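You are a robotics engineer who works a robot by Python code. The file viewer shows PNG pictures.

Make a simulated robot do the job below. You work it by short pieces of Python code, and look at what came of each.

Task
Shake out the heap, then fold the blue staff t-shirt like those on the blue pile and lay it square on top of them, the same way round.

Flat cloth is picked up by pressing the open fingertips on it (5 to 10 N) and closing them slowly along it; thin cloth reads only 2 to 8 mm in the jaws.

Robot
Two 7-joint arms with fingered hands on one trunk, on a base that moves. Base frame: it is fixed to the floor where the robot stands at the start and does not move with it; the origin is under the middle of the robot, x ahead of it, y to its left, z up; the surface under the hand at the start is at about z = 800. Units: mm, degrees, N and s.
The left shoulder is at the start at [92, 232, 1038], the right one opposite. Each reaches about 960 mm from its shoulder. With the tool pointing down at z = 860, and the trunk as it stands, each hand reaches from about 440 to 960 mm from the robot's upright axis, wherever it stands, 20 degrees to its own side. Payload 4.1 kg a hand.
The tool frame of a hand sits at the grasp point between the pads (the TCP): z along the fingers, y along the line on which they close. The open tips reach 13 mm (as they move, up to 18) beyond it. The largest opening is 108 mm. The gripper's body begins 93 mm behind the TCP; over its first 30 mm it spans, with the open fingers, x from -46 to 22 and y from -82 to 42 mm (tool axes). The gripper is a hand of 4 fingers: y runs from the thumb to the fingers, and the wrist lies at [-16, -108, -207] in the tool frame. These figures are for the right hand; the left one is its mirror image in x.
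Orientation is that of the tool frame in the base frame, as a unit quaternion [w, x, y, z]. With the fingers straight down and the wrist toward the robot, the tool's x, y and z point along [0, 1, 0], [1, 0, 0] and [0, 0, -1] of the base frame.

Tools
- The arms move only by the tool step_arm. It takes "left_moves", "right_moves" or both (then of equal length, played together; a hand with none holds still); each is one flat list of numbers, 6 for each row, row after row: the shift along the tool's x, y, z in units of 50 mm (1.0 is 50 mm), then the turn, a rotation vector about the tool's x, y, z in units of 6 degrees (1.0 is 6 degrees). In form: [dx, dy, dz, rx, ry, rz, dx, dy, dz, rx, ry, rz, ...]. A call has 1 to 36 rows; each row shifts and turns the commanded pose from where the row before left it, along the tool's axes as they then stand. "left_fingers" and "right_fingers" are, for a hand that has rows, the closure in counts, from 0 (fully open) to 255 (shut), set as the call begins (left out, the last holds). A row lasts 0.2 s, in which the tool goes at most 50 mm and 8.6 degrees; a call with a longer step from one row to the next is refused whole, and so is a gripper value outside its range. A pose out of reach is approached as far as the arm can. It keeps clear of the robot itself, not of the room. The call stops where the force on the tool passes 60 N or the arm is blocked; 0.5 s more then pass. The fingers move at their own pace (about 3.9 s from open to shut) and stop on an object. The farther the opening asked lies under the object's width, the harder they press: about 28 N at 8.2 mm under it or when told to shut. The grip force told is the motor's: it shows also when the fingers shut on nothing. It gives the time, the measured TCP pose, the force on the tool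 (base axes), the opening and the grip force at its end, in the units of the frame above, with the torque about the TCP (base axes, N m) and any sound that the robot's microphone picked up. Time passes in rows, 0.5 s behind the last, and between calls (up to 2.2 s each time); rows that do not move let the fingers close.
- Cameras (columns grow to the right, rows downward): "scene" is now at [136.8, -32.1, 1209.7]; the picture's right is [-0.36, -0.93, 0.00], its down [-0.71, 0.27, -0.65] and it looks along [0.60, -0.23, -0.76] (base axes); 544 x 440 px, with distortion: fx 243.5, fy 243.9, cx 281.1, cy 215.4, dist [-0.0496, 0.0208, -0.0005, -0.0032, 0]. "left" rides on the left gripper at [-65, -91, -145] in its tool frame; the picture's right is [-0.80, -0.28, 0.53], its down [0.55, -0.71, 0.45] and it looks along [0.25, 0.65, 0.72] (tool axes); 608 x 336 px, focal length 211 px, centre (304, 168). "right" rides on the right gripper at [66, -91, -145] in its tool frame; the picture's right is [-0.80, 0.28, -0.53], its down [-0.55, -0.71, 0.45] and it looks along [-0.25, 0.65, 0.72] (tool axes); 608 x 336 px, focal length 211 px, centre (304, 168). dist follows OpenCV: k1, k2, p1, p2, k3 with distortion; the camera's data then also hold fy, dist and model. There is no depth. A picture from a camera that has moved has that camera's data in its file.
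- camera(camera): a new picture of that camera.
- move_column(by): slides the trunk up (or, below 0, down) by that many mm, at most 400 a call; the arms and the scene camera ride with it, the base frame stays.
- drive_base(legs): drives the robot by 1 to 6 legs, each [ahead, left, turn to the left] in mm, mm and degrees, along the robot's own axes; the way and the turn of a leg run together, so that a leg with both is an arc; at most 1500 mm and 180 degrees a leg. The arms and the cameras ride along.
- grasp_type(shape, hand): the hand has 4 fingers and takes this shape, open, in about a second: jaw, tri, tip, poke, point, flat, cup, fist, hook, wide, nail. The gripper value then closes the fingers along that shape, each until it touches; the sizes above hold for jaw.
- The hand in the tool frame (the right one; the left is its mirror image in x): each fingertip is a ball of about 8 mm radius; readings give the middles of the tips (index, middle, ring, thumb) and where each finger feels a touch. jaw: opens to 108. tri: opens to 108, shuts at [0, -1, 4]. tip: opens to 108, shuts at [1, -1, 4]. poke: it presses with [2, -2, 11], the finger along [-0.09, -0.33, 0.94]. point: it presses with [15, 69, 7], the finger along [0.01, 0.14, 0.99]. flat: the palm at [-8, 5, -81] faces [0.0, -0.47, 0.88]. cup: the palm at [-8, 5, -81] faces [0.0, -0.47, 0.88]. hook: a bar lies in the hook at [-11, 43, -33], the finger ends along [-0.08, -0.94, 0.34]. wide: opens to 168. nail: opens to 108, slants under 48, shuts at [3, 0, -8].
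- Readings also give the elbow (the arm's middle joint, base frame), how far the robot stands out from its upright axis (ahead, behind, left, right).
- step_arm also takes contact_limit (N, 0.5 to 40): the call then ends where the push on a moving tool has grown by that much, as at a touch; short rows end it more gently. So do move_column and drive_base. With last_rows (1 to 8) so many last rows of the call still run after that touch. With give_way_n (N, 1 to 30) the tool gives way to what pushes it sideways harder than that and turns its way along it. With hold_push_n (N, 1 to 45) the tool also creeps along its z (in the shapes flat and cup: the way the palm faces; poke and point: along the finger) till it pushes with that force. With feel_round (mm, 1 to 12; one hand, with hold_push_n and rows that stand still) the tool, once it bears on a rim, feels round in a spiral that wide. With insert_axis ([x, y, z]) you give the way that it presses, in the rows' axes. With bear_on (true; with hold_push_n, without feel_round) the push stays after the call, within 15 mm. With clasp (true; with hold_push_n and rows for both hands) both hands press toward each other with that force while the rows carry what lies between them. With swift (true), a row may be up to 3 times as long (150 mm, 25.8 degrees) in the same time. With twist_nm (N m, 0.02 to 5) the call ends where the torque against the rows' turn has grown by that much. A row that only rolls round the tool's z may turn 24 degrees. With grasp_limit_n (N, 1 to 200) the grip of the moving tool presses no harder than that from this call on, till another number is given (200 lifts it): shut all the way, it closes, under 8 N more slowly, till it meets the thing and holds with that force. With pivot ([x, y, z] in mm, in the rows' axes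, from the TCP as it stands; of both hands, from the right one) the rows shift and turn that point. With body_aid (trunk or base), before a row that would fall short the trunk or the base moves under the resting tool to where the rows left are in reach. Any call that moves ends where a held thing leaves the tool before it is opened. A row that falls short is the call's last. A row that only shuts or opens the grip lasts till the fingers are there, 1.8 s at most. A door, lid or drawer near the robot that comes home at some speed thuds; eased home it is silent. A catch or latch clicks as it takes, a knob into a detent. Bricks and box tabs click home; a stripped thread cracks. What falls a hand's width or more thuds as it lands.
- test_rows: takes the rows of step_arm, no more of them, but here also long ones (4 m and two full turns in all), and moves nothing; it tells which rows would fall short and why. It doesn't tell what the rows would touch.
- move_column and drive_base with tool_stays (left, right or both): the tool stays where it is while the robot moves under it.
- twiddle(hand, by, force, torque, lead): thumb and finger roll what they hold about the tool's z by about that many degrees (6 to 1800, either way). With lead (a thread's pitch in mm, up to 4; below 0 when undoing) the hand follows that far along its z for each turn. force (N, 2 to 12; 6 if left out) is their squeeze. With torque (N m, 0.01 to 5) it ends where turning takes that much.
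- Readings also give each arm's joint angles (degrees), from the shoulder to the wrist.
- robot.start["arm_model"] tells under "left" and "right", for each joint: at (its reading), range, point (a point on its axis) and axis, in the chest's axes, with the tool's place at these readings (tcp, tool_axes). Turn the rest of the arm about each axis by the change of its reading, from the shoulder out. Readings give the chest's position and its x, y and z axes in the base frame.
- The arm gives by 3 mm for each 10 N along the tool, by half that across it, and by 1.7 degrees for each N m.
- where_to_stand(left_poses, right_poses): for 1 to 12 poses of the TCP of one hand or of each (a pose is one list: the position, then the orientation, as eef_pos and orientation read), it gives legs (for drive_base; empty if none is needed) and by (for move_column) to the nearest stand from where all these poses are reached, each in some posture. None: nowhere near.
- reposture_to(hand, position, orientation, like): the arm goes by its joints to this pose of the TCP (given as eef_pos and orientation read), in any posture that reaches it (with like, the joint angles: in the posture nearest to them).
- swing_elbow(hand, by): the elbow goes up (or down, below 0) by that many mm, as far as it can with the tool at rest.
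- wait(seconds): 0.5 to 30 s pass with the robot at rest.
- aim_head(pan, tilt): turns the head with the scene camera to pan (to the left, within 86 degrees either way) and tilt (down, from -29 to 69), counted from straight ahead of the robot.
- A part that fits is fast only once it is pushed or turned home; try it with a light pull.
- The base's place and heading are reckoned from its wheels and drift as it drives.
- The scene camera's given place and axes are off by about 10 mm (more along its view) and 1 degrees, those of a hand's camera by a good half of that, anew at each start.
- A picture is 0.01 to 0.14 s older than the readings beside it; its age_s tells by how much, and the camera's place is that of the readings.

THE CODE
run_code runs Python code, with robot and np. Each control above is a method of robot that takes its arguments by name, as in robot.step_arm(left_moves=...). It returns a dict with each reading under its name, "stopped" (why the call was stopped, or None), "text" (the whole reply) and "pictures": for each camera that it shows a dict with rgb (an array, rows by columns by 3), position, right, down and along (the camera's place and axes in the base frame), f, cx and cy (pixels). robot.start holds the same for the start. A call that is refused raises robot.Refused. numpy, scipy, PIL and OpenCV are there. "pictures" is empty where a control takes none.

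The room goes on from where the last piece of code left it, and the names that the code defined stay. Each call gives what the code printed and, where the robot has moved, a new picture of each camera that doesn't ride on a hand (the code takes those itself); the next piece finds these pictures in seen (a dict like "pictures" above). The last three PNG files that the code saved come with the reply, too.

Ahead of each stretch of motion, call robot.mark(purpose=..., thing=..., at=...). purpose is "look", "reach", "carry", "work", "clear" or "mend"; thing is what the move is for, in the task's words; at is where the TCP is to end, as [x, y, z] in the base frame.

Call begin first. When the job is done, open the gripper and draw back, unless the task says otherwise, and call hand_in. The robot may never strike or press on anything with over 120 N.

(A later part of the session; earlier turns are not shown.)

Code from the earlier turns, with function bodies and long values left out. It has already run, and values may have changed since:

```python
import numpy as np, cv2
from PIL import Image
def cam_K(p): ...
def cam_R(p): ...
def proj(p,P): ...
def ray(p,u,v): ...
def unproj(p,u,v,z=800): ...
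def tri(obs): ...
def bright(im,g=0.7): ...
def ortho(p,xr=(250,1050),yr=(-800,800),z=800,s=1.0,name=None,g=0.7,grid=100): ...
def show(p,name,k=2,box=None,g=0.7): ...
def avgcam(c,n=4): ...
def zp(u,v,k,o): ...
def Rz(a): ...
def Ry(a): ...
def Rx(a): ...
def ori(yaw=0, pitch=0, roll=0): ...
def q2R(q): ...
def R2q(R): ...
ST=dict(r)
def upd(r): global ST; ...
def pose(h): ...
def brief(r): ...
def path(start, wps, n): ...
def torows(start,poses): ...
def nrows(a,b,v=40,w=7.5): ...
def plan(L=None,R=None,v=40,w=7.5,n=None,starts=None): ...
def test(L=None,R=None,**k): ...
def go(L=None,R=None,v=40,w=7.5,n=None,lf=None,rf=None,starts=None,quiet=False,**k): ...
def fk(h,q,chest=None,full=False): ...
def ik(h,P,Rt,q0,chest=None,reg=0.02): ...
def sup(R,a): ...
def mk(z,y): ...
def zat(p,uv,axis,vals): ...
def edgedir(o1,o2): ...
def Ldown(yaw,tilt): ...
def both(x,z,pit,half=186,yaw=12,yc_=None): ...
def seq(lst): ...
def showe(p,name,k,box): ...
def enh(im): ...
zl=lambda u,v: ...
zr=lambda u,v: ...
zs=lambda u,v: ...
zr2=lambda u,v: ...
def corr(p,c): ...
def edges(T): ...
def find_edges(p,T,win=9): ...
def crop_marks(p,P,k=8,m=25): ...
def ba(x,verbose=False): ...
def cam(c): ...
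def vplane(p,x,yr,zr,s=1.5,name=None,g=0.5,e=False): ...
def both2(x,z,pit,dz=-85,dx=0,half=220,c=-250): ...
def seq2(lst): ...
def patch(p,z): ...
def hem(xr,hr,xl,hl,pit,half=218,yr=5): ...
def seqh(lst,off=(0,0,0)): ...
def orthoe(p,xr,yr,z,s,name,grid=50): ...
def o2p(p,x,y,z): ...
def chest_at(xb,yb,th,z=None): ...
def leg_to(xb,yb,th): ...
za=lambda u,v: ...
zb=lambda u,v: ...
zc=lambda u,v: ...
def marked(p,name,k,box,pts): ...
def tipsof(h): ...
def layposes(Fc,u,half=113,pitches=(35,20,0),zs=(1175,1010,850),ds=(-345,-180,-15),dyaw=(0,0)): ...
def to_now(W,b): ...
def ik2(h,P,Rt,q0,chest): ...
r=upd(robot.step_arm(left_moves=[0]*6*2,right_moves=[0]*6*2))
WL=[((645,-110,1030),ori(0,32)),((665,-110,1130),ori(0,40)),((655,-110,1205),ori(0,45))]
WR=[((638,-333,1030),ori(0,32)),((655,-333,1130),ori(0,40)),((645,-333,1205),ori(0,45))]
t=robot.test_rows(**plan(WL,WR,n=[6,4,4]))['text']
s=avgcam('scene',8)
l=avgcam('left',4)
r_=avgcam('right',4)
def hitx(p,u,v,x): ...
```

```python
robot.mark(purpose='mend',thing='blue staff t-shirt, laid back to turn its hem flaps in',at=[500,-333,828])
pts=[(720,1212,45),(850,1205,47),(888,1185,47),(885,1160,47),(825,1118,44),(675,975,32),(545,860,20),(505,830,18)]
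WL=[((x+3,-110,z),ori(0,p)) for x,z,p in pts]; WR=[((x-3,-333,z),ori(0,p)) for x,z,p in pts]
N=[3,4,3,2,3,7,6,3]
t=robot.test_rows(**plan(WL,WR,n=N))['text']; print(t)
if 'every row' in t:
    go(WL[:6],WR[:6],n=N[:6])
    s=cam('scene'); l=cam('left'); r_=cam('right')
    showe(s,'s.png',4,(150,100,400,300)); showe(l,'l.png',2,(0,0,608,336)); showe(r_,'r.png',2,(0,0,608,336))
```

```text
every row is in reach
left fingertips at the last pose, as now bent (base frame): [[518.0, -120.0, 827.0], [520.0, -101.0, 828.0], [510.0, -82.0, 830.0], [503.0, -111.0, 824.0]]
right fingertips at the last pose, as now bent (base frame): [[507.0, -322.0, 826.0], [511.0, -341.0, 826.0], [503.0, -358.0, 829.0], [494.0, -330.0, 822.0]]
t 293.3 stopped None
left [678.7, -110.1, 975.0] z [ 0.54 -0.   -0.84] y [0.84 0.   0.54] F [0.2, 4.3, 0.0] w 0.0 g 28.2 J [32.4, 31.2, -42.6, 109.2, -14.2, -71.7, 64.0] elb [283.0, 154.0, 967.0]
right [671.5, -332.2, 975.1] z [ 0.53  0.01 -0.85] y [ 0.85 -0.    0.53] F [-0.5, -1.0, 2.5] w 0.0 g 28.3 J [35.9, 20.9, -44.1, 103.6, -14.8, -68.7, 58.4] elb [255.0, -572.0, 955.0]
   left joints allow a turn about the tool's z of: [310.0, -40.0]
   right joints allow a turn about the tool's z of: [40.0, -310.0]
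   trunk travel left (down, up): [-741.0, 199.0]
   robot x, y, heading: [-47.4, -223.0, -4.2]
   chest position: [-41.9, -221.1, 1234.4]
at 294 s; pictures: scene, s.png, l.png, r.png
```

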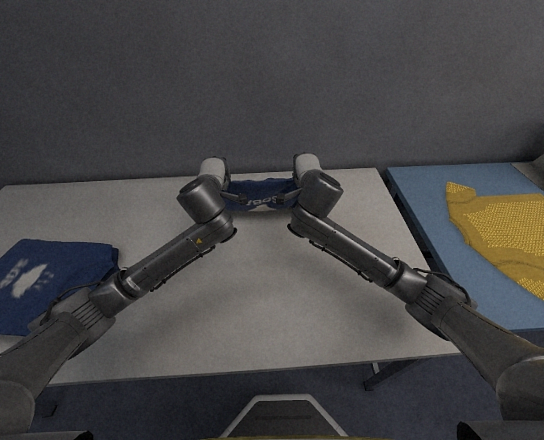

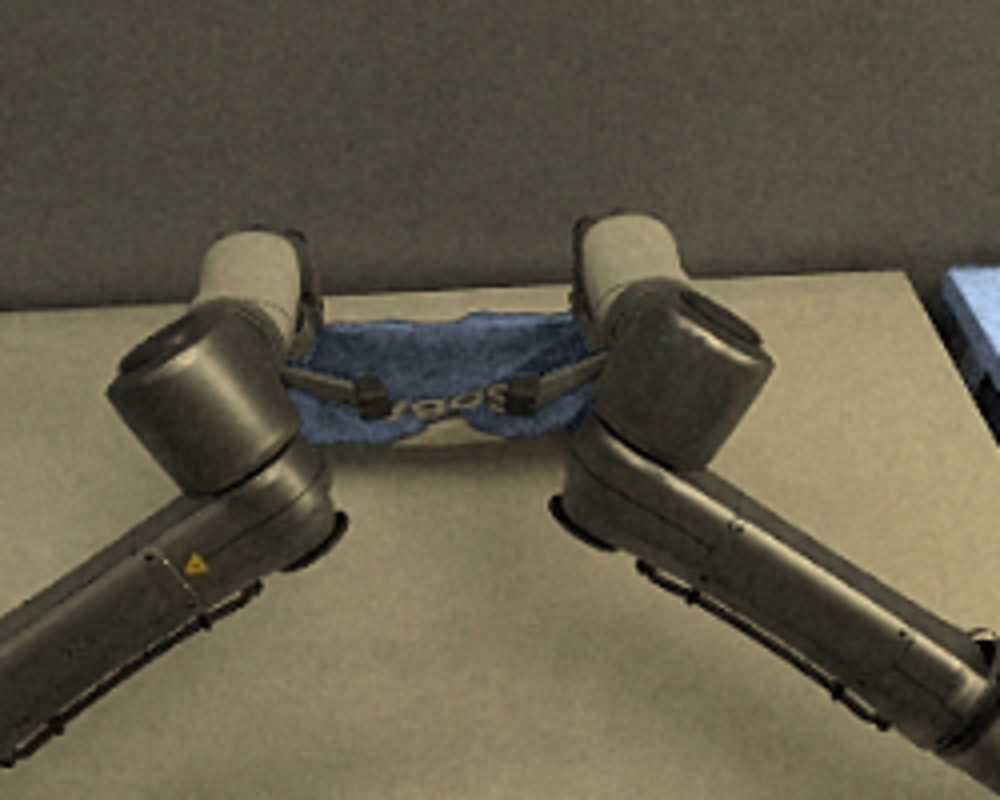

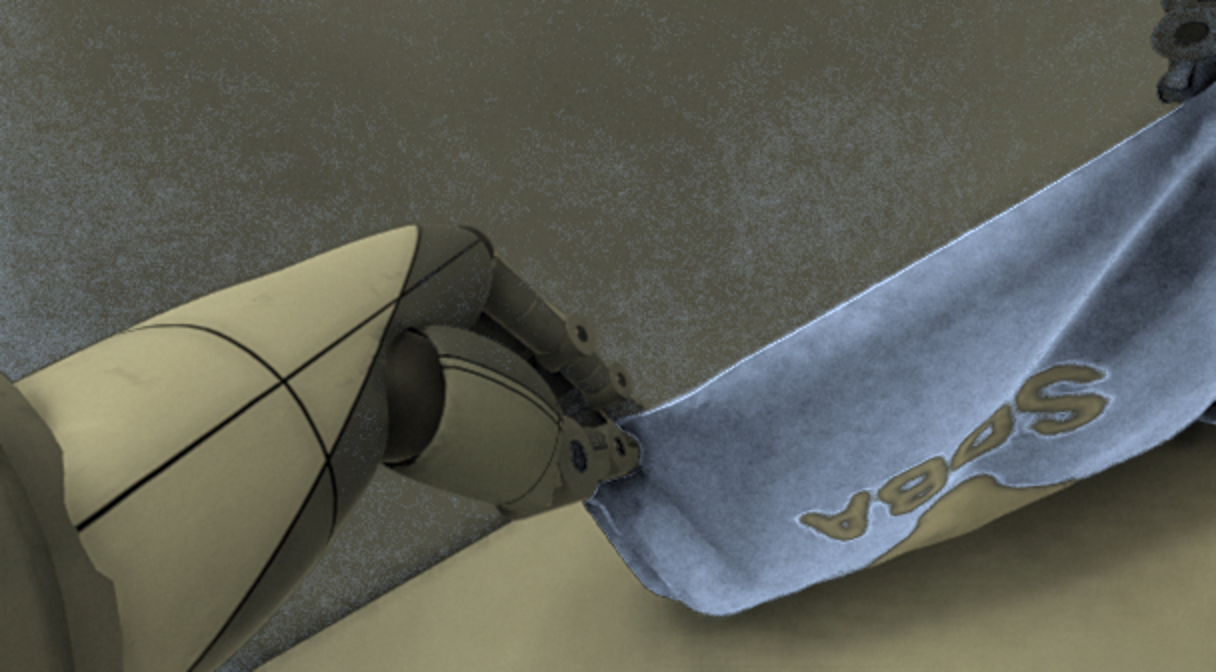

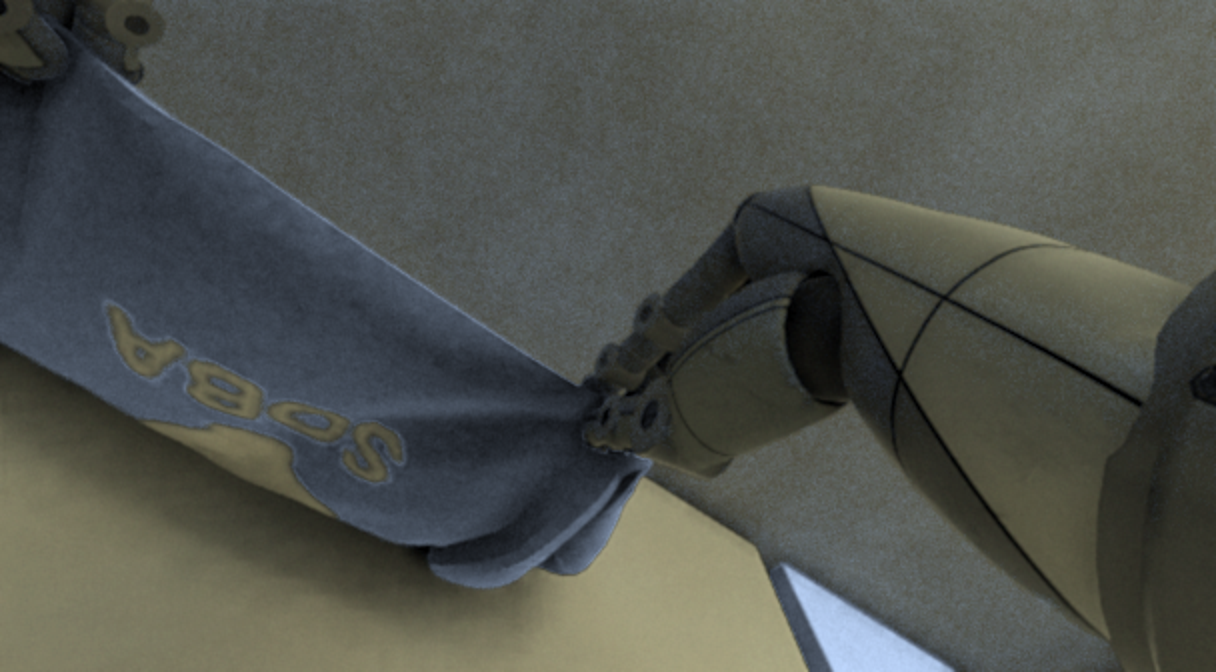

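```python
WL2=[((548,-108,862),ori(0,20)),((505,-108,830),ori(0,18))]; WR2=[((542,-335,862),ori(0,20)),((499,-335,830),ori(0,18))]
go(WL2,WR2,n=[6,3])
s=avgcam('scene',3); l=cam('left'); r_=cam('right')
orthoe(s,(440,950),(-450,0),815,1.8,'s.png',50); showe(l,'l.png',2,(0,0,608,336)); showe(r_,'r.png',2,(0,0,608,336))
```

```text
t 299.0 stopped None
left [503.9, -108.5, 831.2] z [ 0.3   0.   -0.95] y [ 0.95 -0.    0.3 ] F [0.3, 0.4, 1.1] w 0.0 g 27.9 J [12.8, 31.3, -51.5, 121.4, -20.5, -78.9, 66.8] elb [158.0, 178.0, 908.0]
right [499.0, -334.3, 829.7] z [ 0.31 -0.   -0.95] y [ 0.95 -0.    0.31] F [0.7, 2.7, 2.0] w 0.0 g 28.3 J [15.4, 22.7, -52.8, 116.5, -20.6, -76.0, 59.6] elb [123.0, -592.0, 890.0]
   left joints allow a turn about the tool's z of: [110.0, -50.0]
   right joints allow a turn about the tool's z of: [40.0, -330.0]
   trunk travel left (down, up): [-741.0, 199.0]
   robot x, y, heading: [-47.4, -223.0, -4.2]
   chest position: [-44.0, -221.0, 1233.7]
at 299 s; pictures: scene, s.png, l.png, r.png
```

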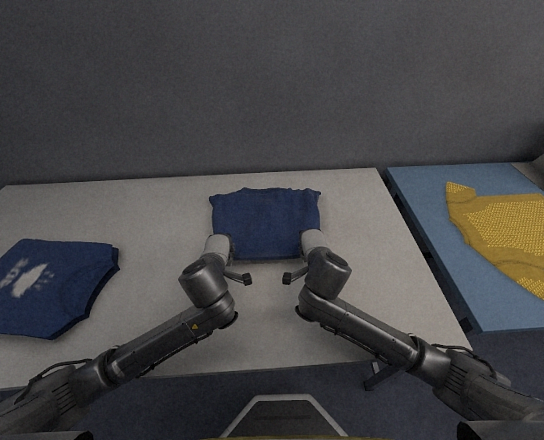

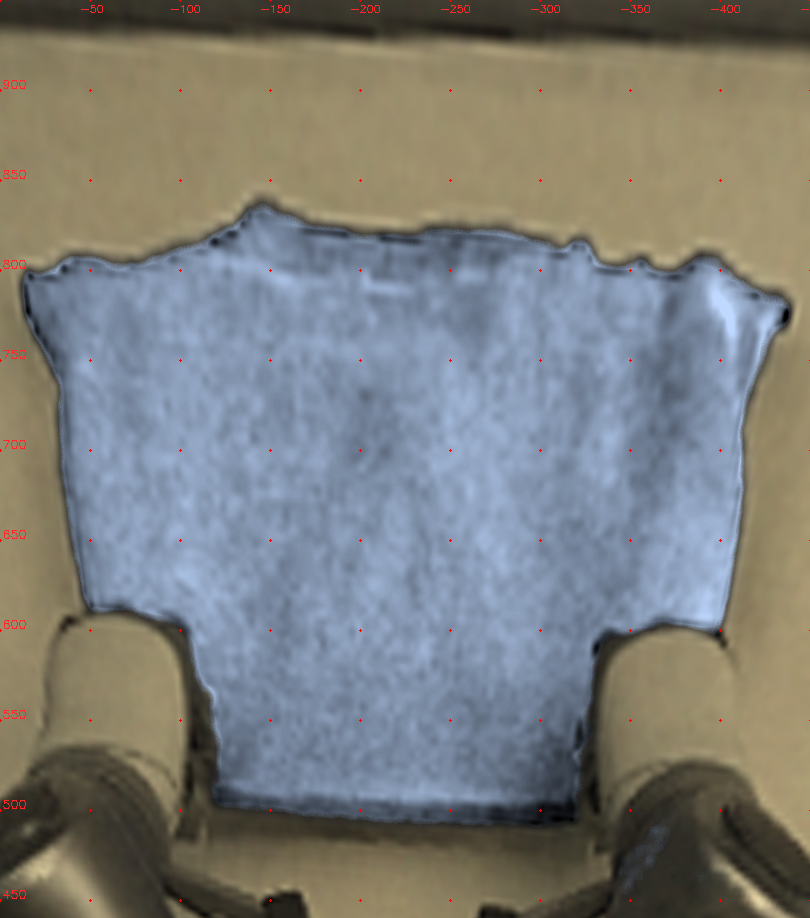

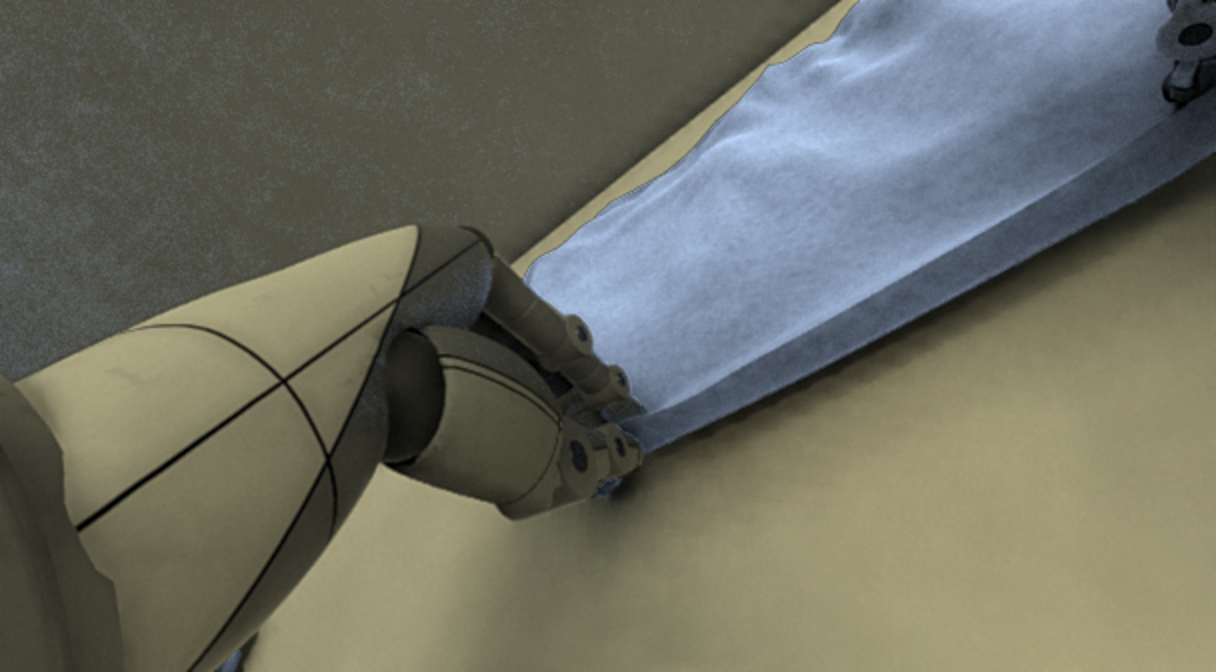

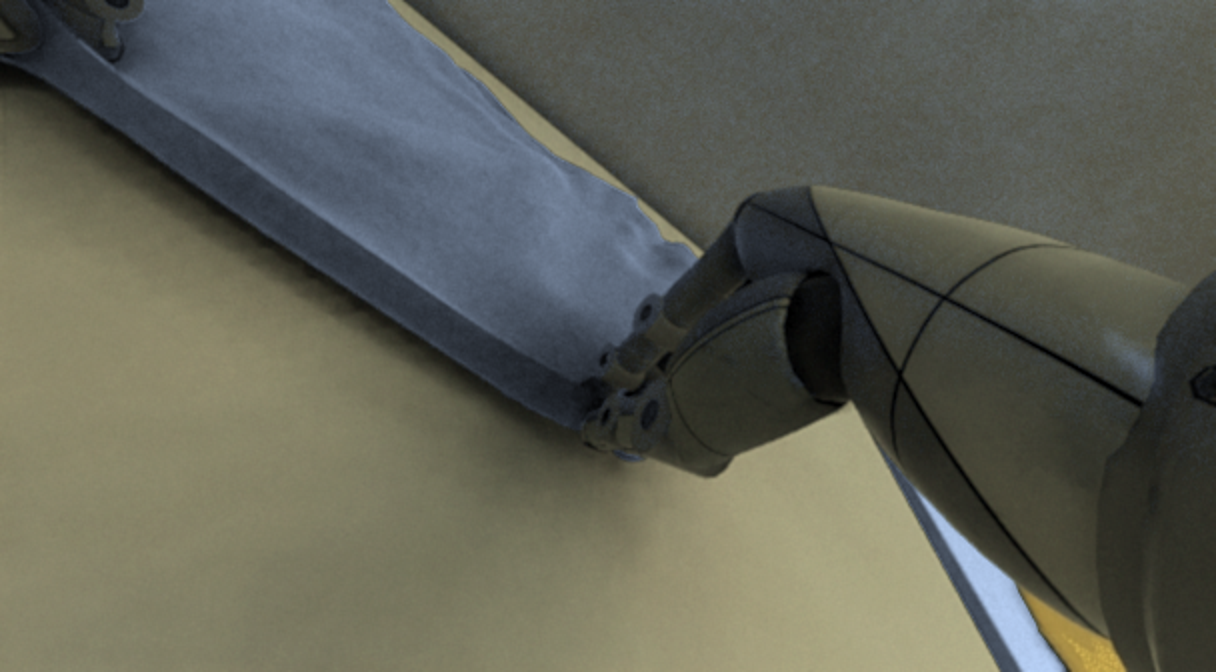

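```python
robot.mark(purpose='mend',thing='hem corners of the blue staff t-shirt',at=[775,-425,815])
WL=[((500,-106,850),ori(0,18)),((540,-95,895),ori(3,14)),((740,-40,900),ori(18,2)),((778,-30,875),ori(22,-2))]
WR=[((495,-337,850),ori(0,18)),((535,-350,895),ori(-3,14)),((725,-410,900),ori(-18,2)),((765,-422,875),ori(-22,-2))]
N=[2,2,5,2]
t=robot.test_rows(**plan(WL,WR,n=N))['text']; print(t)
t2=robot.test_rows(**plan(WL+[((792,-25,812),ori(22,-4))],WR+[((778,-428,812),ori(-22,-4))],n=N+[3]))['text']; print(t2)
```

```text
every row is in reach
left fingertips at the last pose, as now bent (base frame): [[788.0, -36.0, 870.0], [783.0, -18.0, 871.0], [769.0, -2.0, 875.0], [771.0, -33.0, 873.0]]
right fingertips at the last pose, as now bent (base frame): [[772.0, -416.0, 870.0], [768.0, -435.0, 869.0], [755.0, -448.0, 874.0], [756.0, -418.0, 871.0]]
every row is in reach
left fingertips at the last pose, as now bent (base frame): [[802.0, -31.0, 807.0], [797.0, -13.0, 808.0], [783.0, 3.0, 812.0], [786.0, -28.0, 810.0]]
right fingertips at the last pose, as now bent (base frame): [[785.0, -422.0, 806.0], [781.0, -441.0, 806.0], [768.0, -454.0, 811.0], [769.0, -424.0, 808.0]]
at 299 s; pictures: scene
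```

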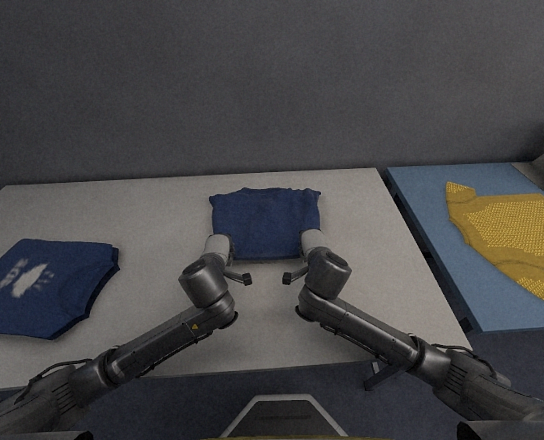

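```python
r=upd(robot.step_arm(left_moves=[0]*6*4,right_moves=[0]*6*4,left_fingers=160,right_fingers=160))
go(WL,WR,n=N)
s=avgcam('scene',4); l=avgcam('left',4); r_=avgcam('right',4)
Image.fromarray(np.hstack([orthoe(l,(660,880),(-200,30),808,3,None,20),orthoe(r_,(660,880),(-480,-250),808,3,None,20)])).save('o.png')
showe(l,'l.png',2,(0,0,608,336)); showe(r_,'r.png',2,(0,0,608,336))
```

```text
t 304.4 stopped None
left [778.4, -28.9, 876.2] z [-0.03 -0.01 -1.  ] y [ 0.93  0.38 -0.03] F [-0.1, 1.2, -0.4] w 40.8 g 0.1 J [48.8, 23.7, -33.5, 68.7, 15.0, -80.3, 59.5] elb [366.0, 81.0, 1029.0]
right [765.8, -422.0, 873.8] z [-0.03  0.01 -1.  ] y [ 0.93 -0.37 -0.03] F [0.1, 0.2, 0.3] w 40.3 g 0.0 J [53.6, 13.8, -34.4, 60.5, 12.4, -77.1, 55.6] elb [343.0, -508.0, 1036.0]
   left joints allow a turn about the tool's z of: [90.0, -50.0]
   right joints allow a turn about the tool's z of: [40.0, -80.0]
   trunk travel left (down, up): [-741.0, 199.0]
   robot x, y, heading: [-47.4, -223.0, -4.2]
   chest position: [-40.9, -221.1, 1234.9]
at 304 s; pictures: scene, o.png, l.png, r.png
```

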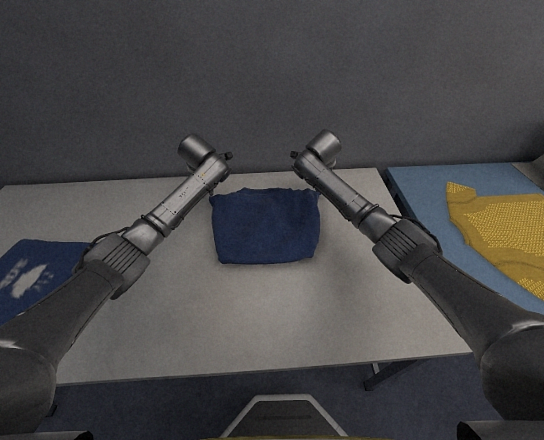

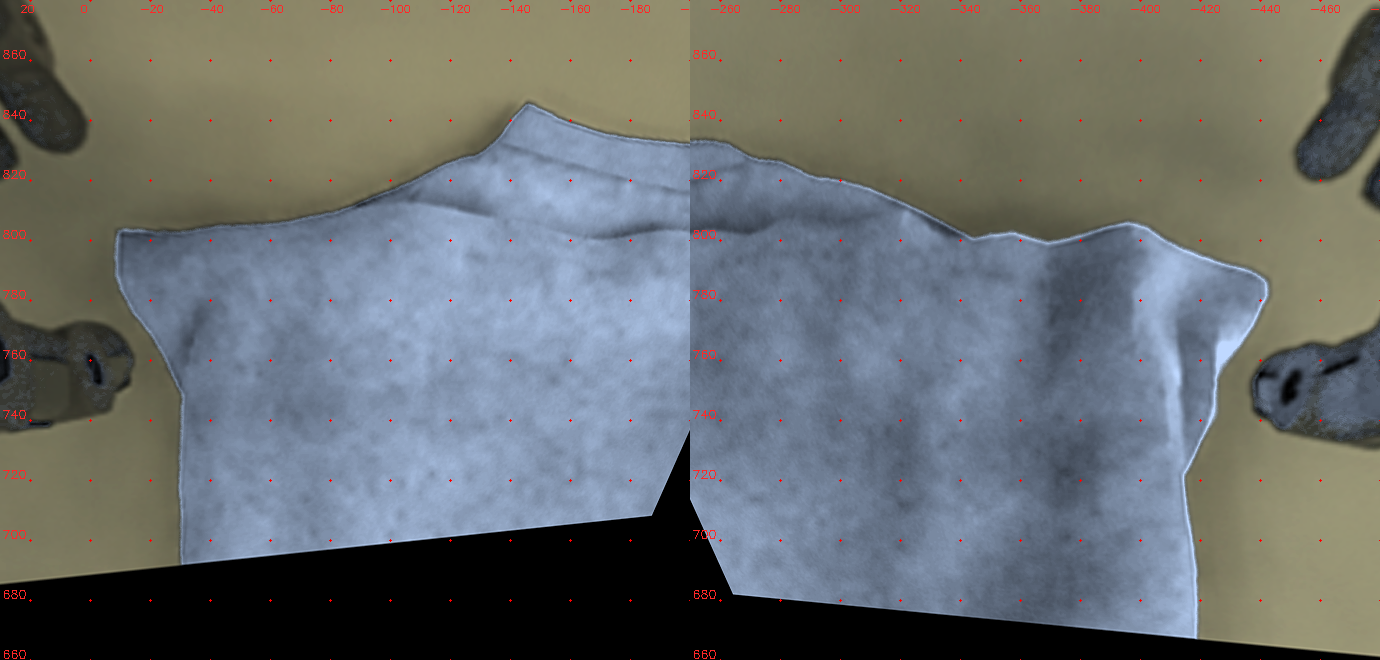

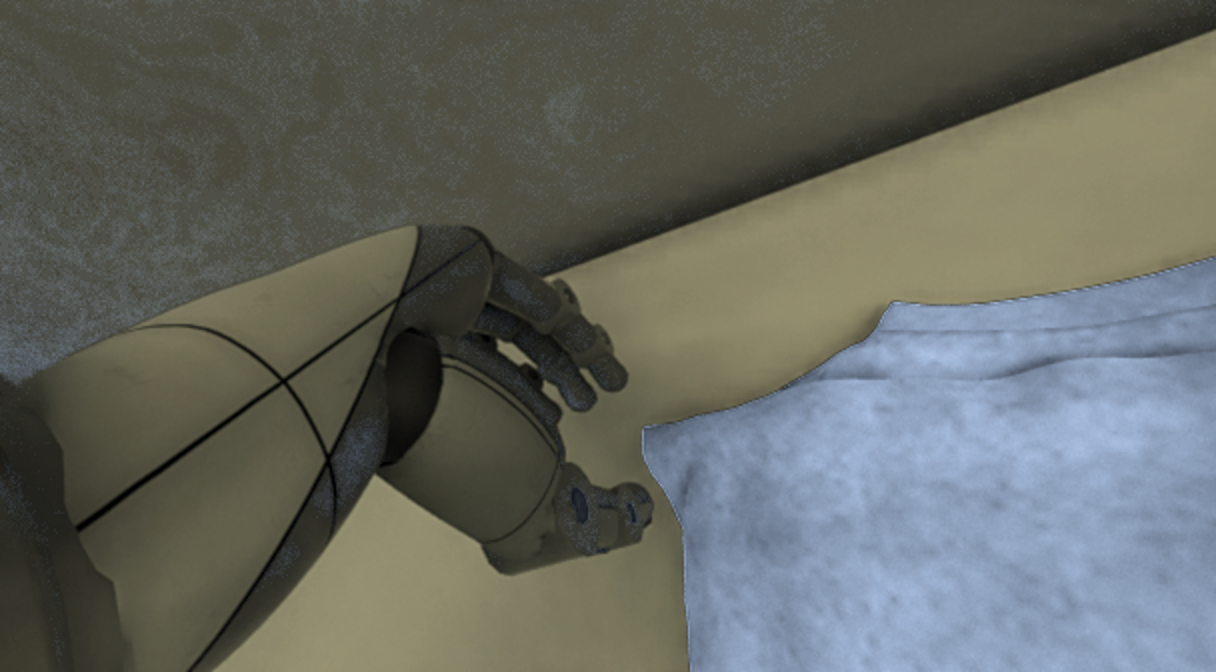

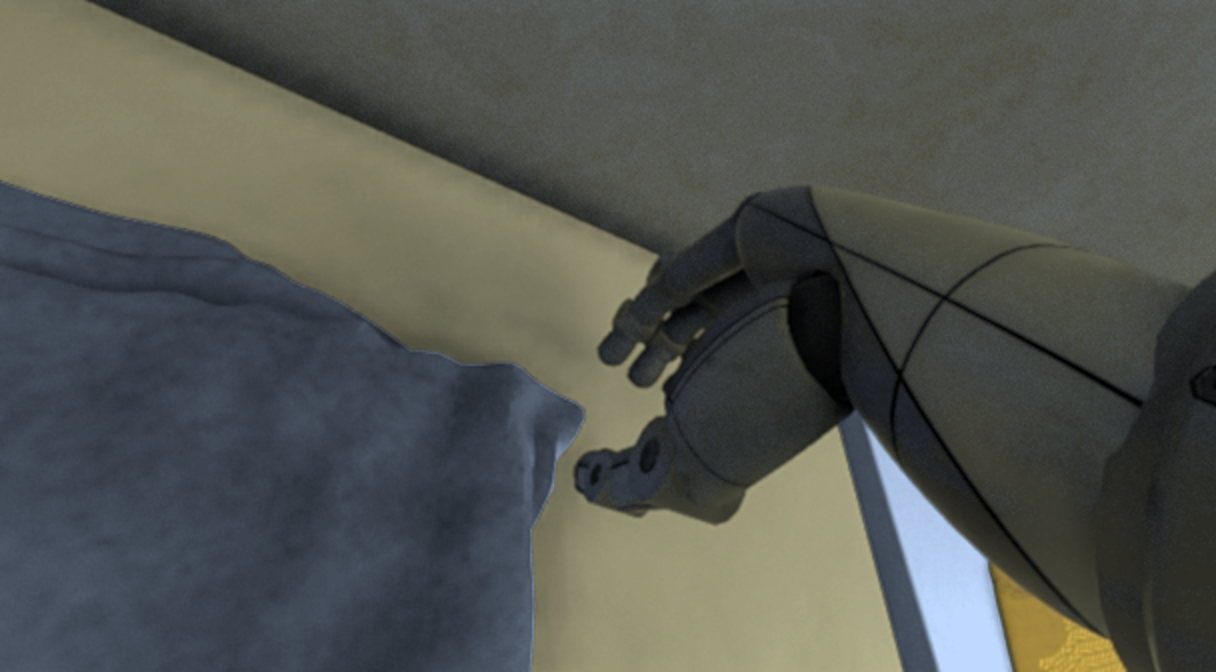

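```python
s=avgcam('scene',8)
showe(s,'s.png',9,(195,175,335,275))
print(tri([(l,322,214),(s,208.7,196.5)]),tri([(r_,292,205.5),(s,321.5,193.5)]))
for z in (803,815,825): print(z,unproj(l,322,214,z).round(),unproj(r_,292,205.5,z).round(),proj(s,np.array([unproj(l,322,214,z),unproj(r_,292,205.5,z)])).round(1).tolist())
```

```text
(array([801.49553417, -10.71069311, 810.57853368]), [array([-0.8, -0.1]), array([0.2, 0.1])]) (array([ 789.16236025, -447.55050191,  799.17641226]), [array([-0.,  0.]), array([ 0., -0.])])
803 [804.  -8. 803.] [ 788. -445.  803.] [[208.7, 197.7], [321.2, 193.1]]
815 [800. -14. 815.] [ 783. -439.  815.] [[209.5, 196.0], [320.1, 191.6]]
825 [796. -19. 825.] [ 779. -434.  825.] [[210.1, 194.6], [319.1, 190.4]]
at 304 s; pictures: s.png
```

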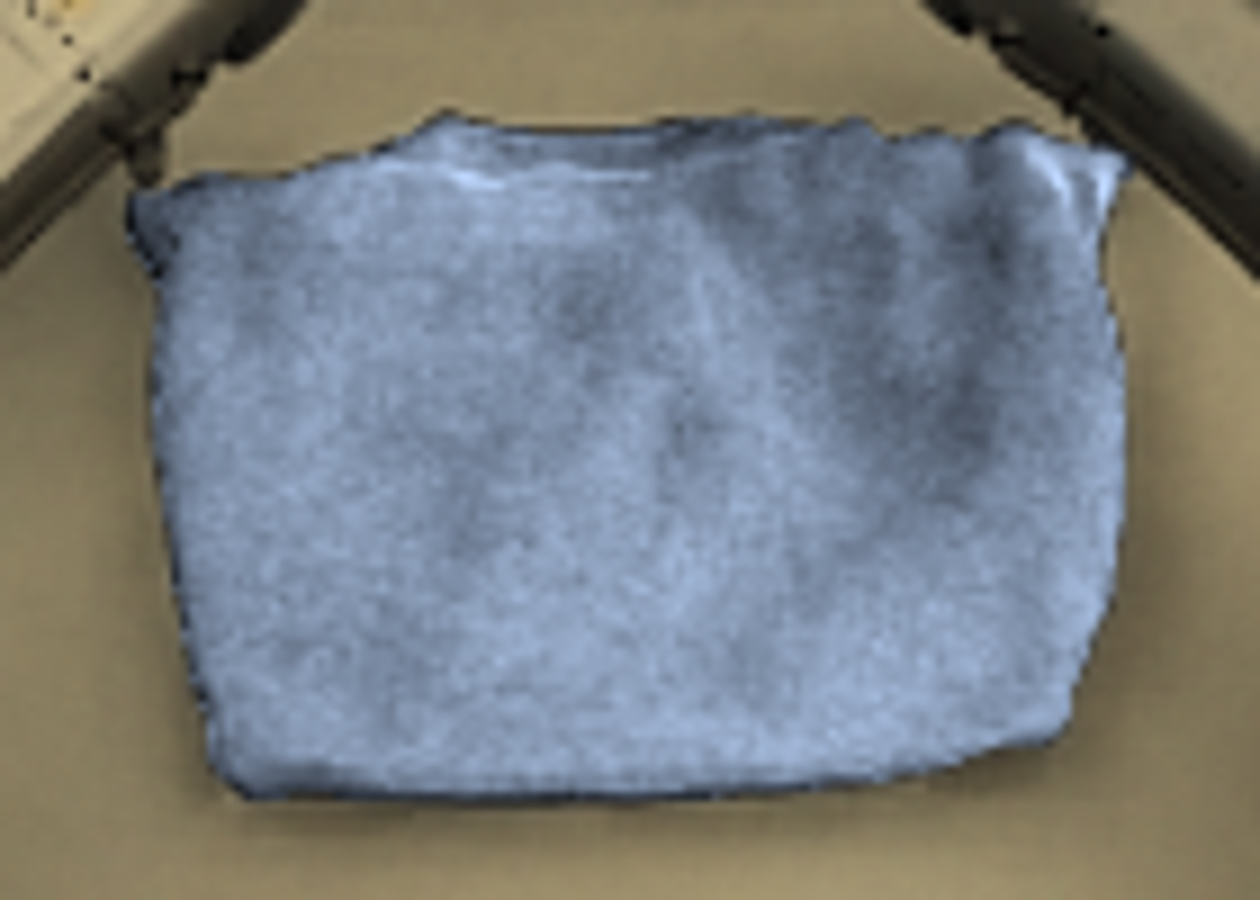

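```python
WL=[((794,-26,840),ori(25,-1)),((793,-26,816),ori(25,-1))]
WR=[((782,-425,840),ori(-29,-1)),((781,-425,816),ori(-29,-1))]
t=robot.test_rows(**plan(WL,WR,n=[2,3]))['text']; print(t)
if 'every row' in t:
    go(WL,WR,n=[2,3],quiet=True)
    r=upd(robot.step_arm(left_moves=[0]*6*3,right_moves=[0]*6*3,hold_push_n=5)); brief(r)
    print(tipsof('left').round(),tipsof('right').round())
    l=cam('left'); r_=cam('right')
    showe(l,'l.png',3,(220,130,480,336)); showe(r_,'r.png',3,(130,130,390,336))
```

```text
every row is in reach
left fingertips at the last pose, as now bent (base frame): [[821.0, -22.0, 812.0], [813.0, -5.0, 812.0], [806.0, 11.0, 815.0], [766.0, -36.0, 814.0]]
right fingertips at the last pose, as now bent (base frame): [[809.0, -431.0, 813.0], [800.0, -448.0, 812.0], [791.0, -463.0, 817.0], [754.0, -413.0, 815.0]]
t 307.5 stopped None
left [792.5, -26.0, 813.8] z [-0.01 -0.01 -1.  ] y [ 0.91  0.42 -0.02] F [1.3, 3.7, 4.1] w 41.0 g 0.1 J [49.0, 19.9, -35.8, 55.9, 11.5, -70.5, 63.4] elb [365.0, 56.0, 1021.0]
right [780.5, -425.6, 814.7] z [-0.02  0.01 -1.  ] y [ 0.87 -0.49 -0.02] F [1.1, 1.6, 2.1] w 40.3 g 0.0 J [55.5, 9.0, -36.8, 44.0, 8.3, -67.5, 64.1] elb [348.0, -473.0, 1039.0]
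   left_mean force: [1.05, 3.17, 2.02]
   left_touch: [[-13.2, 29.0, 12.8], -, -, -]
   right_mean force: [1.65, 1.78, 1.74]
   left joints allow a turn about the tool's z of: [80.0, -30.0]
   right joints allow a turn about the tool's z of: [20.0, -70.0]
   trunk travel left (down, up): [-741.0, 199.0]
   robot x, y, heading: [-47.4, -223.0, -4.2]
   chest position: [-41.5, -221.1, 1235.0]
[[821. -23. 809.]
 [814.  -5. 810.]
 [806.  12. 812.]
 [766. -36. 811.]] [[ 810. -432.  810.]
 [ 800. -448.  810.]
 [ 792. -463.  814.]
 [ 754. -413.  812.]]
at 308 s; pictures: scene, l.png, r.png
```

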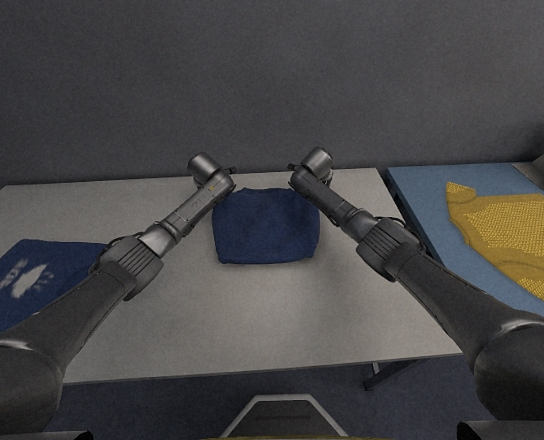

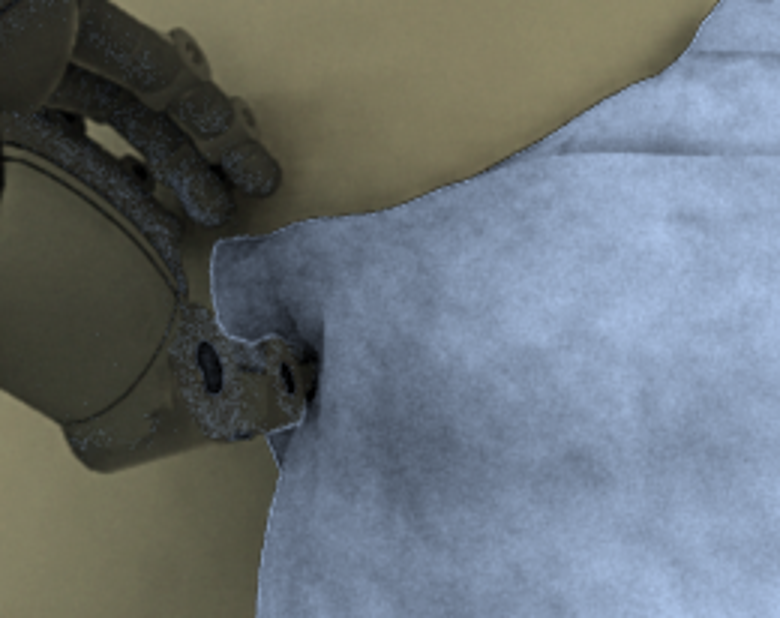

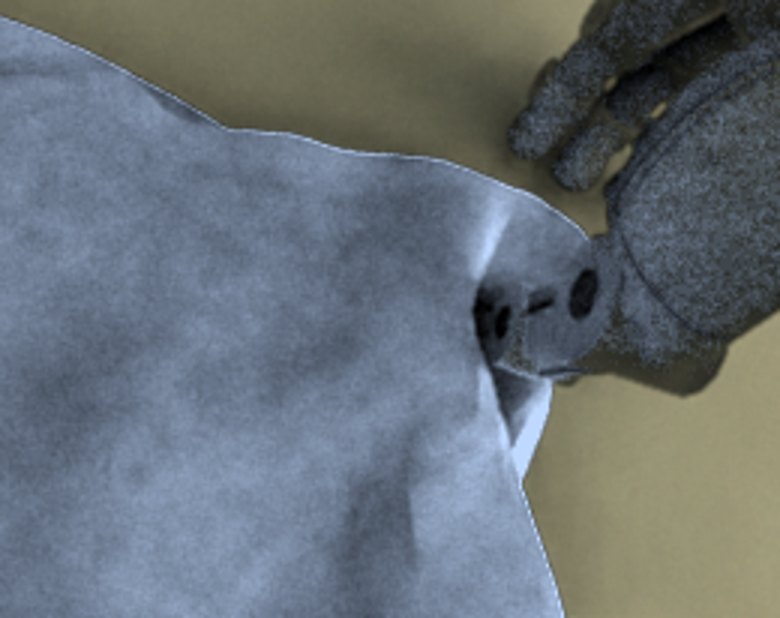

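```python
r=upd(robot.step_arm(left_moves=[0]*6*5,right_moves=[0]*6*5,left_fingers=255,right_fingers=255,hold_push_n=5)); brief(r)
print(ST['left_fingertips'],ST['right_fingertips'])
robot.mark(purpose='mend',thing='open the half fold of the blue staff t-shirt',at=[190,-425,830])
go([((786,-28,832),ori(23,0)),((745,-32,880),ori(16,0))],[((774,-423,832),ori(-26,0)),((735,-419,880),ori(-18,0))],n=[2,3])
print(ST['left_fingertips'],ST['right_fingertips'])
l=cam('left'); r_=cam('right')
showe(l,'l.png',2,(0,0,608,336)); showe(r_,'r.png',2,(0,0,608,336))
```

```text
t 311.0 stopped None
left [792.1, -26.5, 815.2] z [-0.02 -0.01 -1.  ] y [ 0.91  0.42 -0.02] F [-0.2, 3.1, 5.1] w 0.0 g 27.6 J [49.1, 19.8, -35.7, 55.8, 11.6, -70.6, 63.2] elb [366.0, 55.0, 1021.0]
right [780.2, -425.5, 814.7] z [-0.02  0.01 -1.  ] y [ 0.87 -0.49 -0.02] F [0.7, 2.1, 4.9] w 0.0 g 27.9 J [55.6, 8.9, -36.7, 43.7, 8.3, -67.4, 64.0] elb [349.0, -472.0, 1039.0]
   left_mean force: [-0.11, 3.12, 5.39]
   right_mean force: [0.62, 1.86, 4.81]
   left joints allow a turn about the tool's z of: [80.0, -40.0]
   right joints allow a turn about the tool's z of: [20.0, -70.0]
   trunk travel left (down, up): [-741.0, 199.0]
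   robot x, y, heading: [-47.4, -223.0, -4.2]
   chest position: [-42.3, -221.0, 1235.0]
[[-9.5, 4.3, 5.3], [8.2, 6.2, 5.0], [28.1, 0.4, -0.4], [-1.4, -11.4, 4.5]] [[7.3, 4.5, 5.1], [-11.5, 1.3, 4.6], [-26.6, 0.4, -0.3], [-0.1, -9.2, 4.4]]
t 313.3 stopped None
left [744.7, -31.3, 879.0] z [-0.    0.01 -1.  ] y [0.96 0.28 0.  ] F [0.6, 1.4, 0.3] w 0.0 g 28.4 J [43.0, 25.8, -32.4, 80.7, 13.5, -82.3, 55.9] elb [340.0, 106.0, 1004.0]
right [734.1, -418.9, 877.6] z [-0.   -0.01 -1.  ] y [ 0.95 -0.31  0.  ] F [1.9, 2.3, -1.6] w 0.0 g 28.3 J [47.6, 15.5, -33.5, 73.0, 9.4, -80.6, 53.4] elb [318.0, -528.0, 1006.0]
   left joints allow a turn about the tool's z of: [100.0, -80.0]
   right joints allow a turn about the tool's z of: [70.0, -90.0]
   trunk travel left (down, up): [-741.0, 199.0]
   robot x, y, heading: [-47.4, -223.0, -4.2]
   chest position: [-41.2, -221.1, 1234.9]
[[-9.5, 4.3, 5.3], [12.7, 1.8, 3.8], [28.1, 0.4, -0.4], [-0.5, -7.5, 4.2]] [[9.1, 3.6, 4.6], [-11.5, 1.3, 4.6], [-26.6, 0.4, -0.3], [0.8, -7.2, 3.4]]
at 313 s; pictures: scene, l.png, r.png
```

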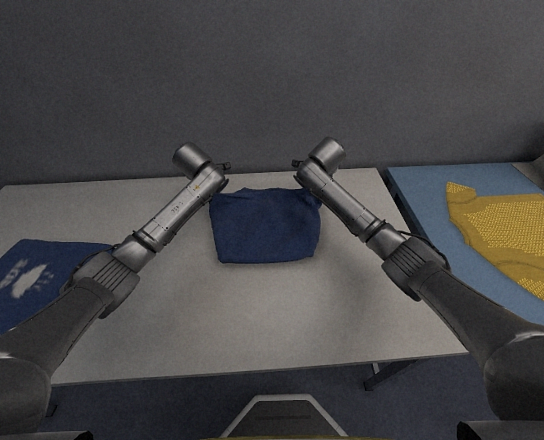

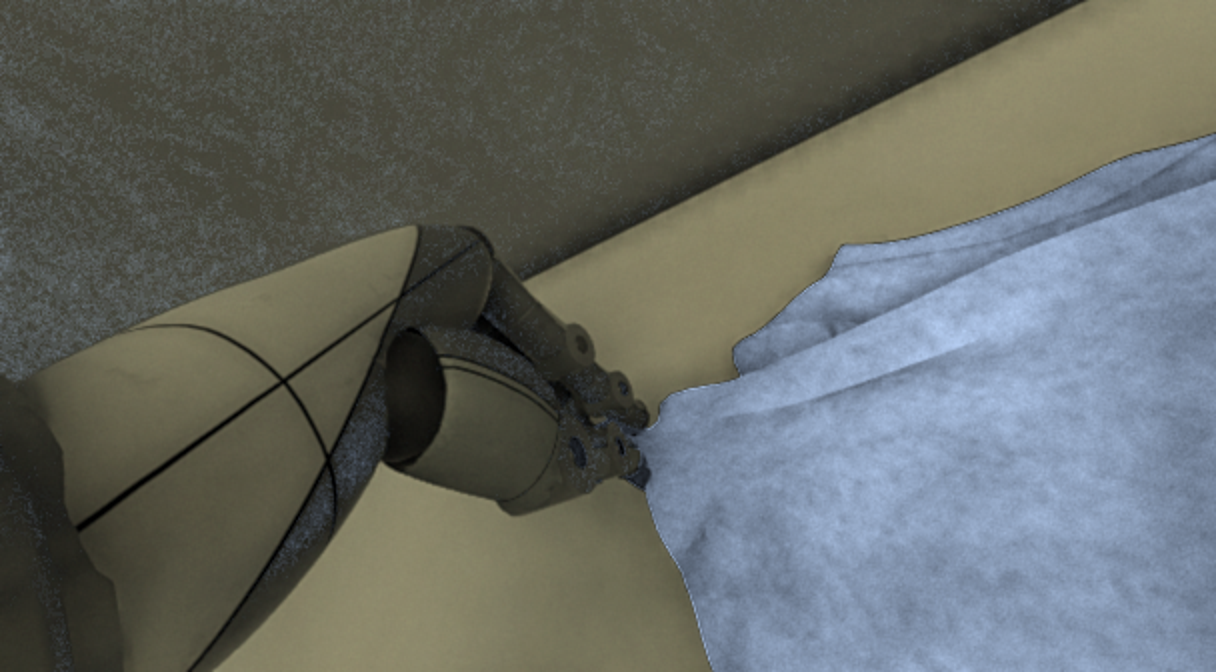

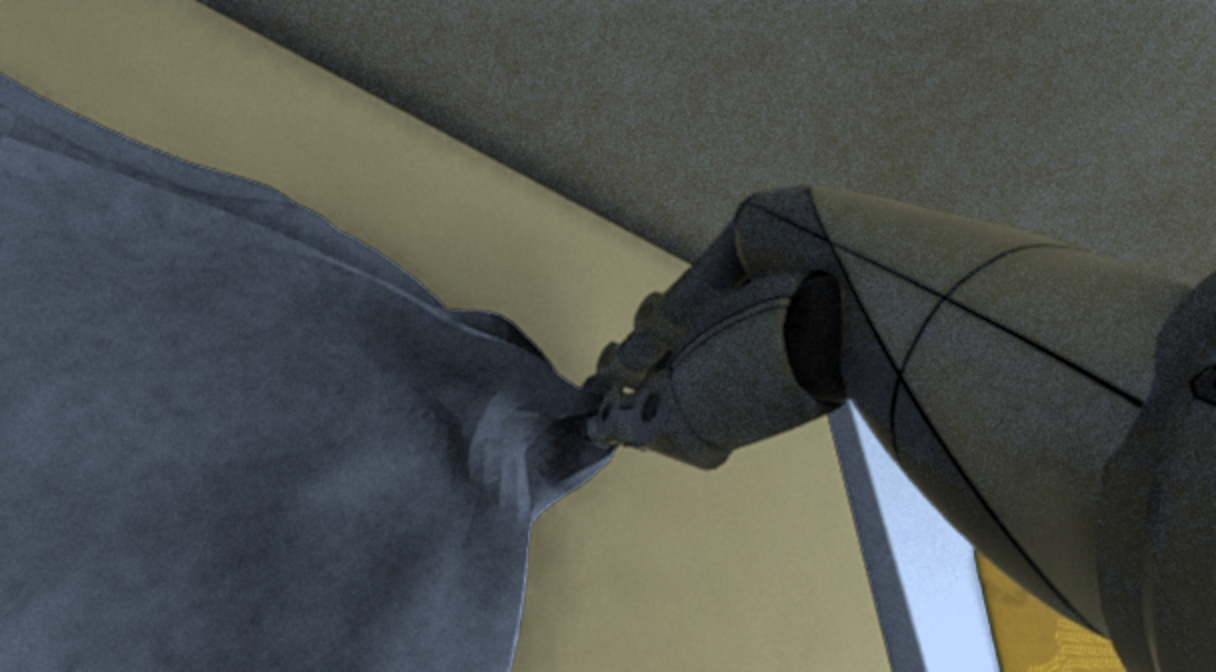

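```python
WL=[((590,-14,1035),ori(-12,0))]; WR=[((582,-438,1035),ori(12,0))]
t=robot.test_rows(**plan(WL,WR,n=[8]))['text']; print(t)
if 'every row' in t:
    go(WL,WR,n=[8])
    s=cam('scene'); l=cam('left'); r_=cam('right')
    showe(s,'s.png',4,(140,100,400,300)); showe(l,'l.png',2,(0,0,608,336)); showe(r_,'r.png',2,(0,0,608,336))
```

```text
every row is in reach
left fingertips at the last pose, as now bent (base frame): [[592.0, -25.0, 1029.0], [594.0, -3.0, 1030.0], [596.0, 13.0, 1034.0], [582.0, -13.0, 1030.0]]
right fingertips at the last pose, as now bent (base frame): [[585.0, -429.0, 1030.0], [587.0, -450.0, 1030.0], [588.0, -465.0, 1035.0], [574.0, -440.0, 1031.0]]
t 316.0 stopped None
left [591.0, -13.9, 1034.2] z [-0.  0. -1.] y [ 0.98 -0.21 -0.  ] F [1.3, -1.0, -0.2] w 0.0 g 27.8 J [36.2, 41.0, -19.2, 124.6, 39.2, -101.7, 39.9] elb [300.0, 212.0, 1026.0]
right [582.9, -439.3, 1035.2] z [ 0.  0. -1.] y [0.98 0.21 0.  ] F [-0.2, -0.5, 0.1] w 0.0 g 27.8 J [41.2, 30.1, -21.6, 119.4, 35.1, -103.1, 32.8] elb [278.0, -631.0, 1010.0]
   left joints allow a turn about the tool's z of: [220.0, -110.0]
   right joints allow a turn about the tool's z of: [110.0, -220.0]
   trunk travel left (down, up): [-741.0, 199.0]
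   robot x, y, heading: [-47.4, -223.0, -4.2]
   chest position: [-41.7, -221.1, 1234.5]
at 316 s; pictures: scene, s.png, l.png, r.png
```

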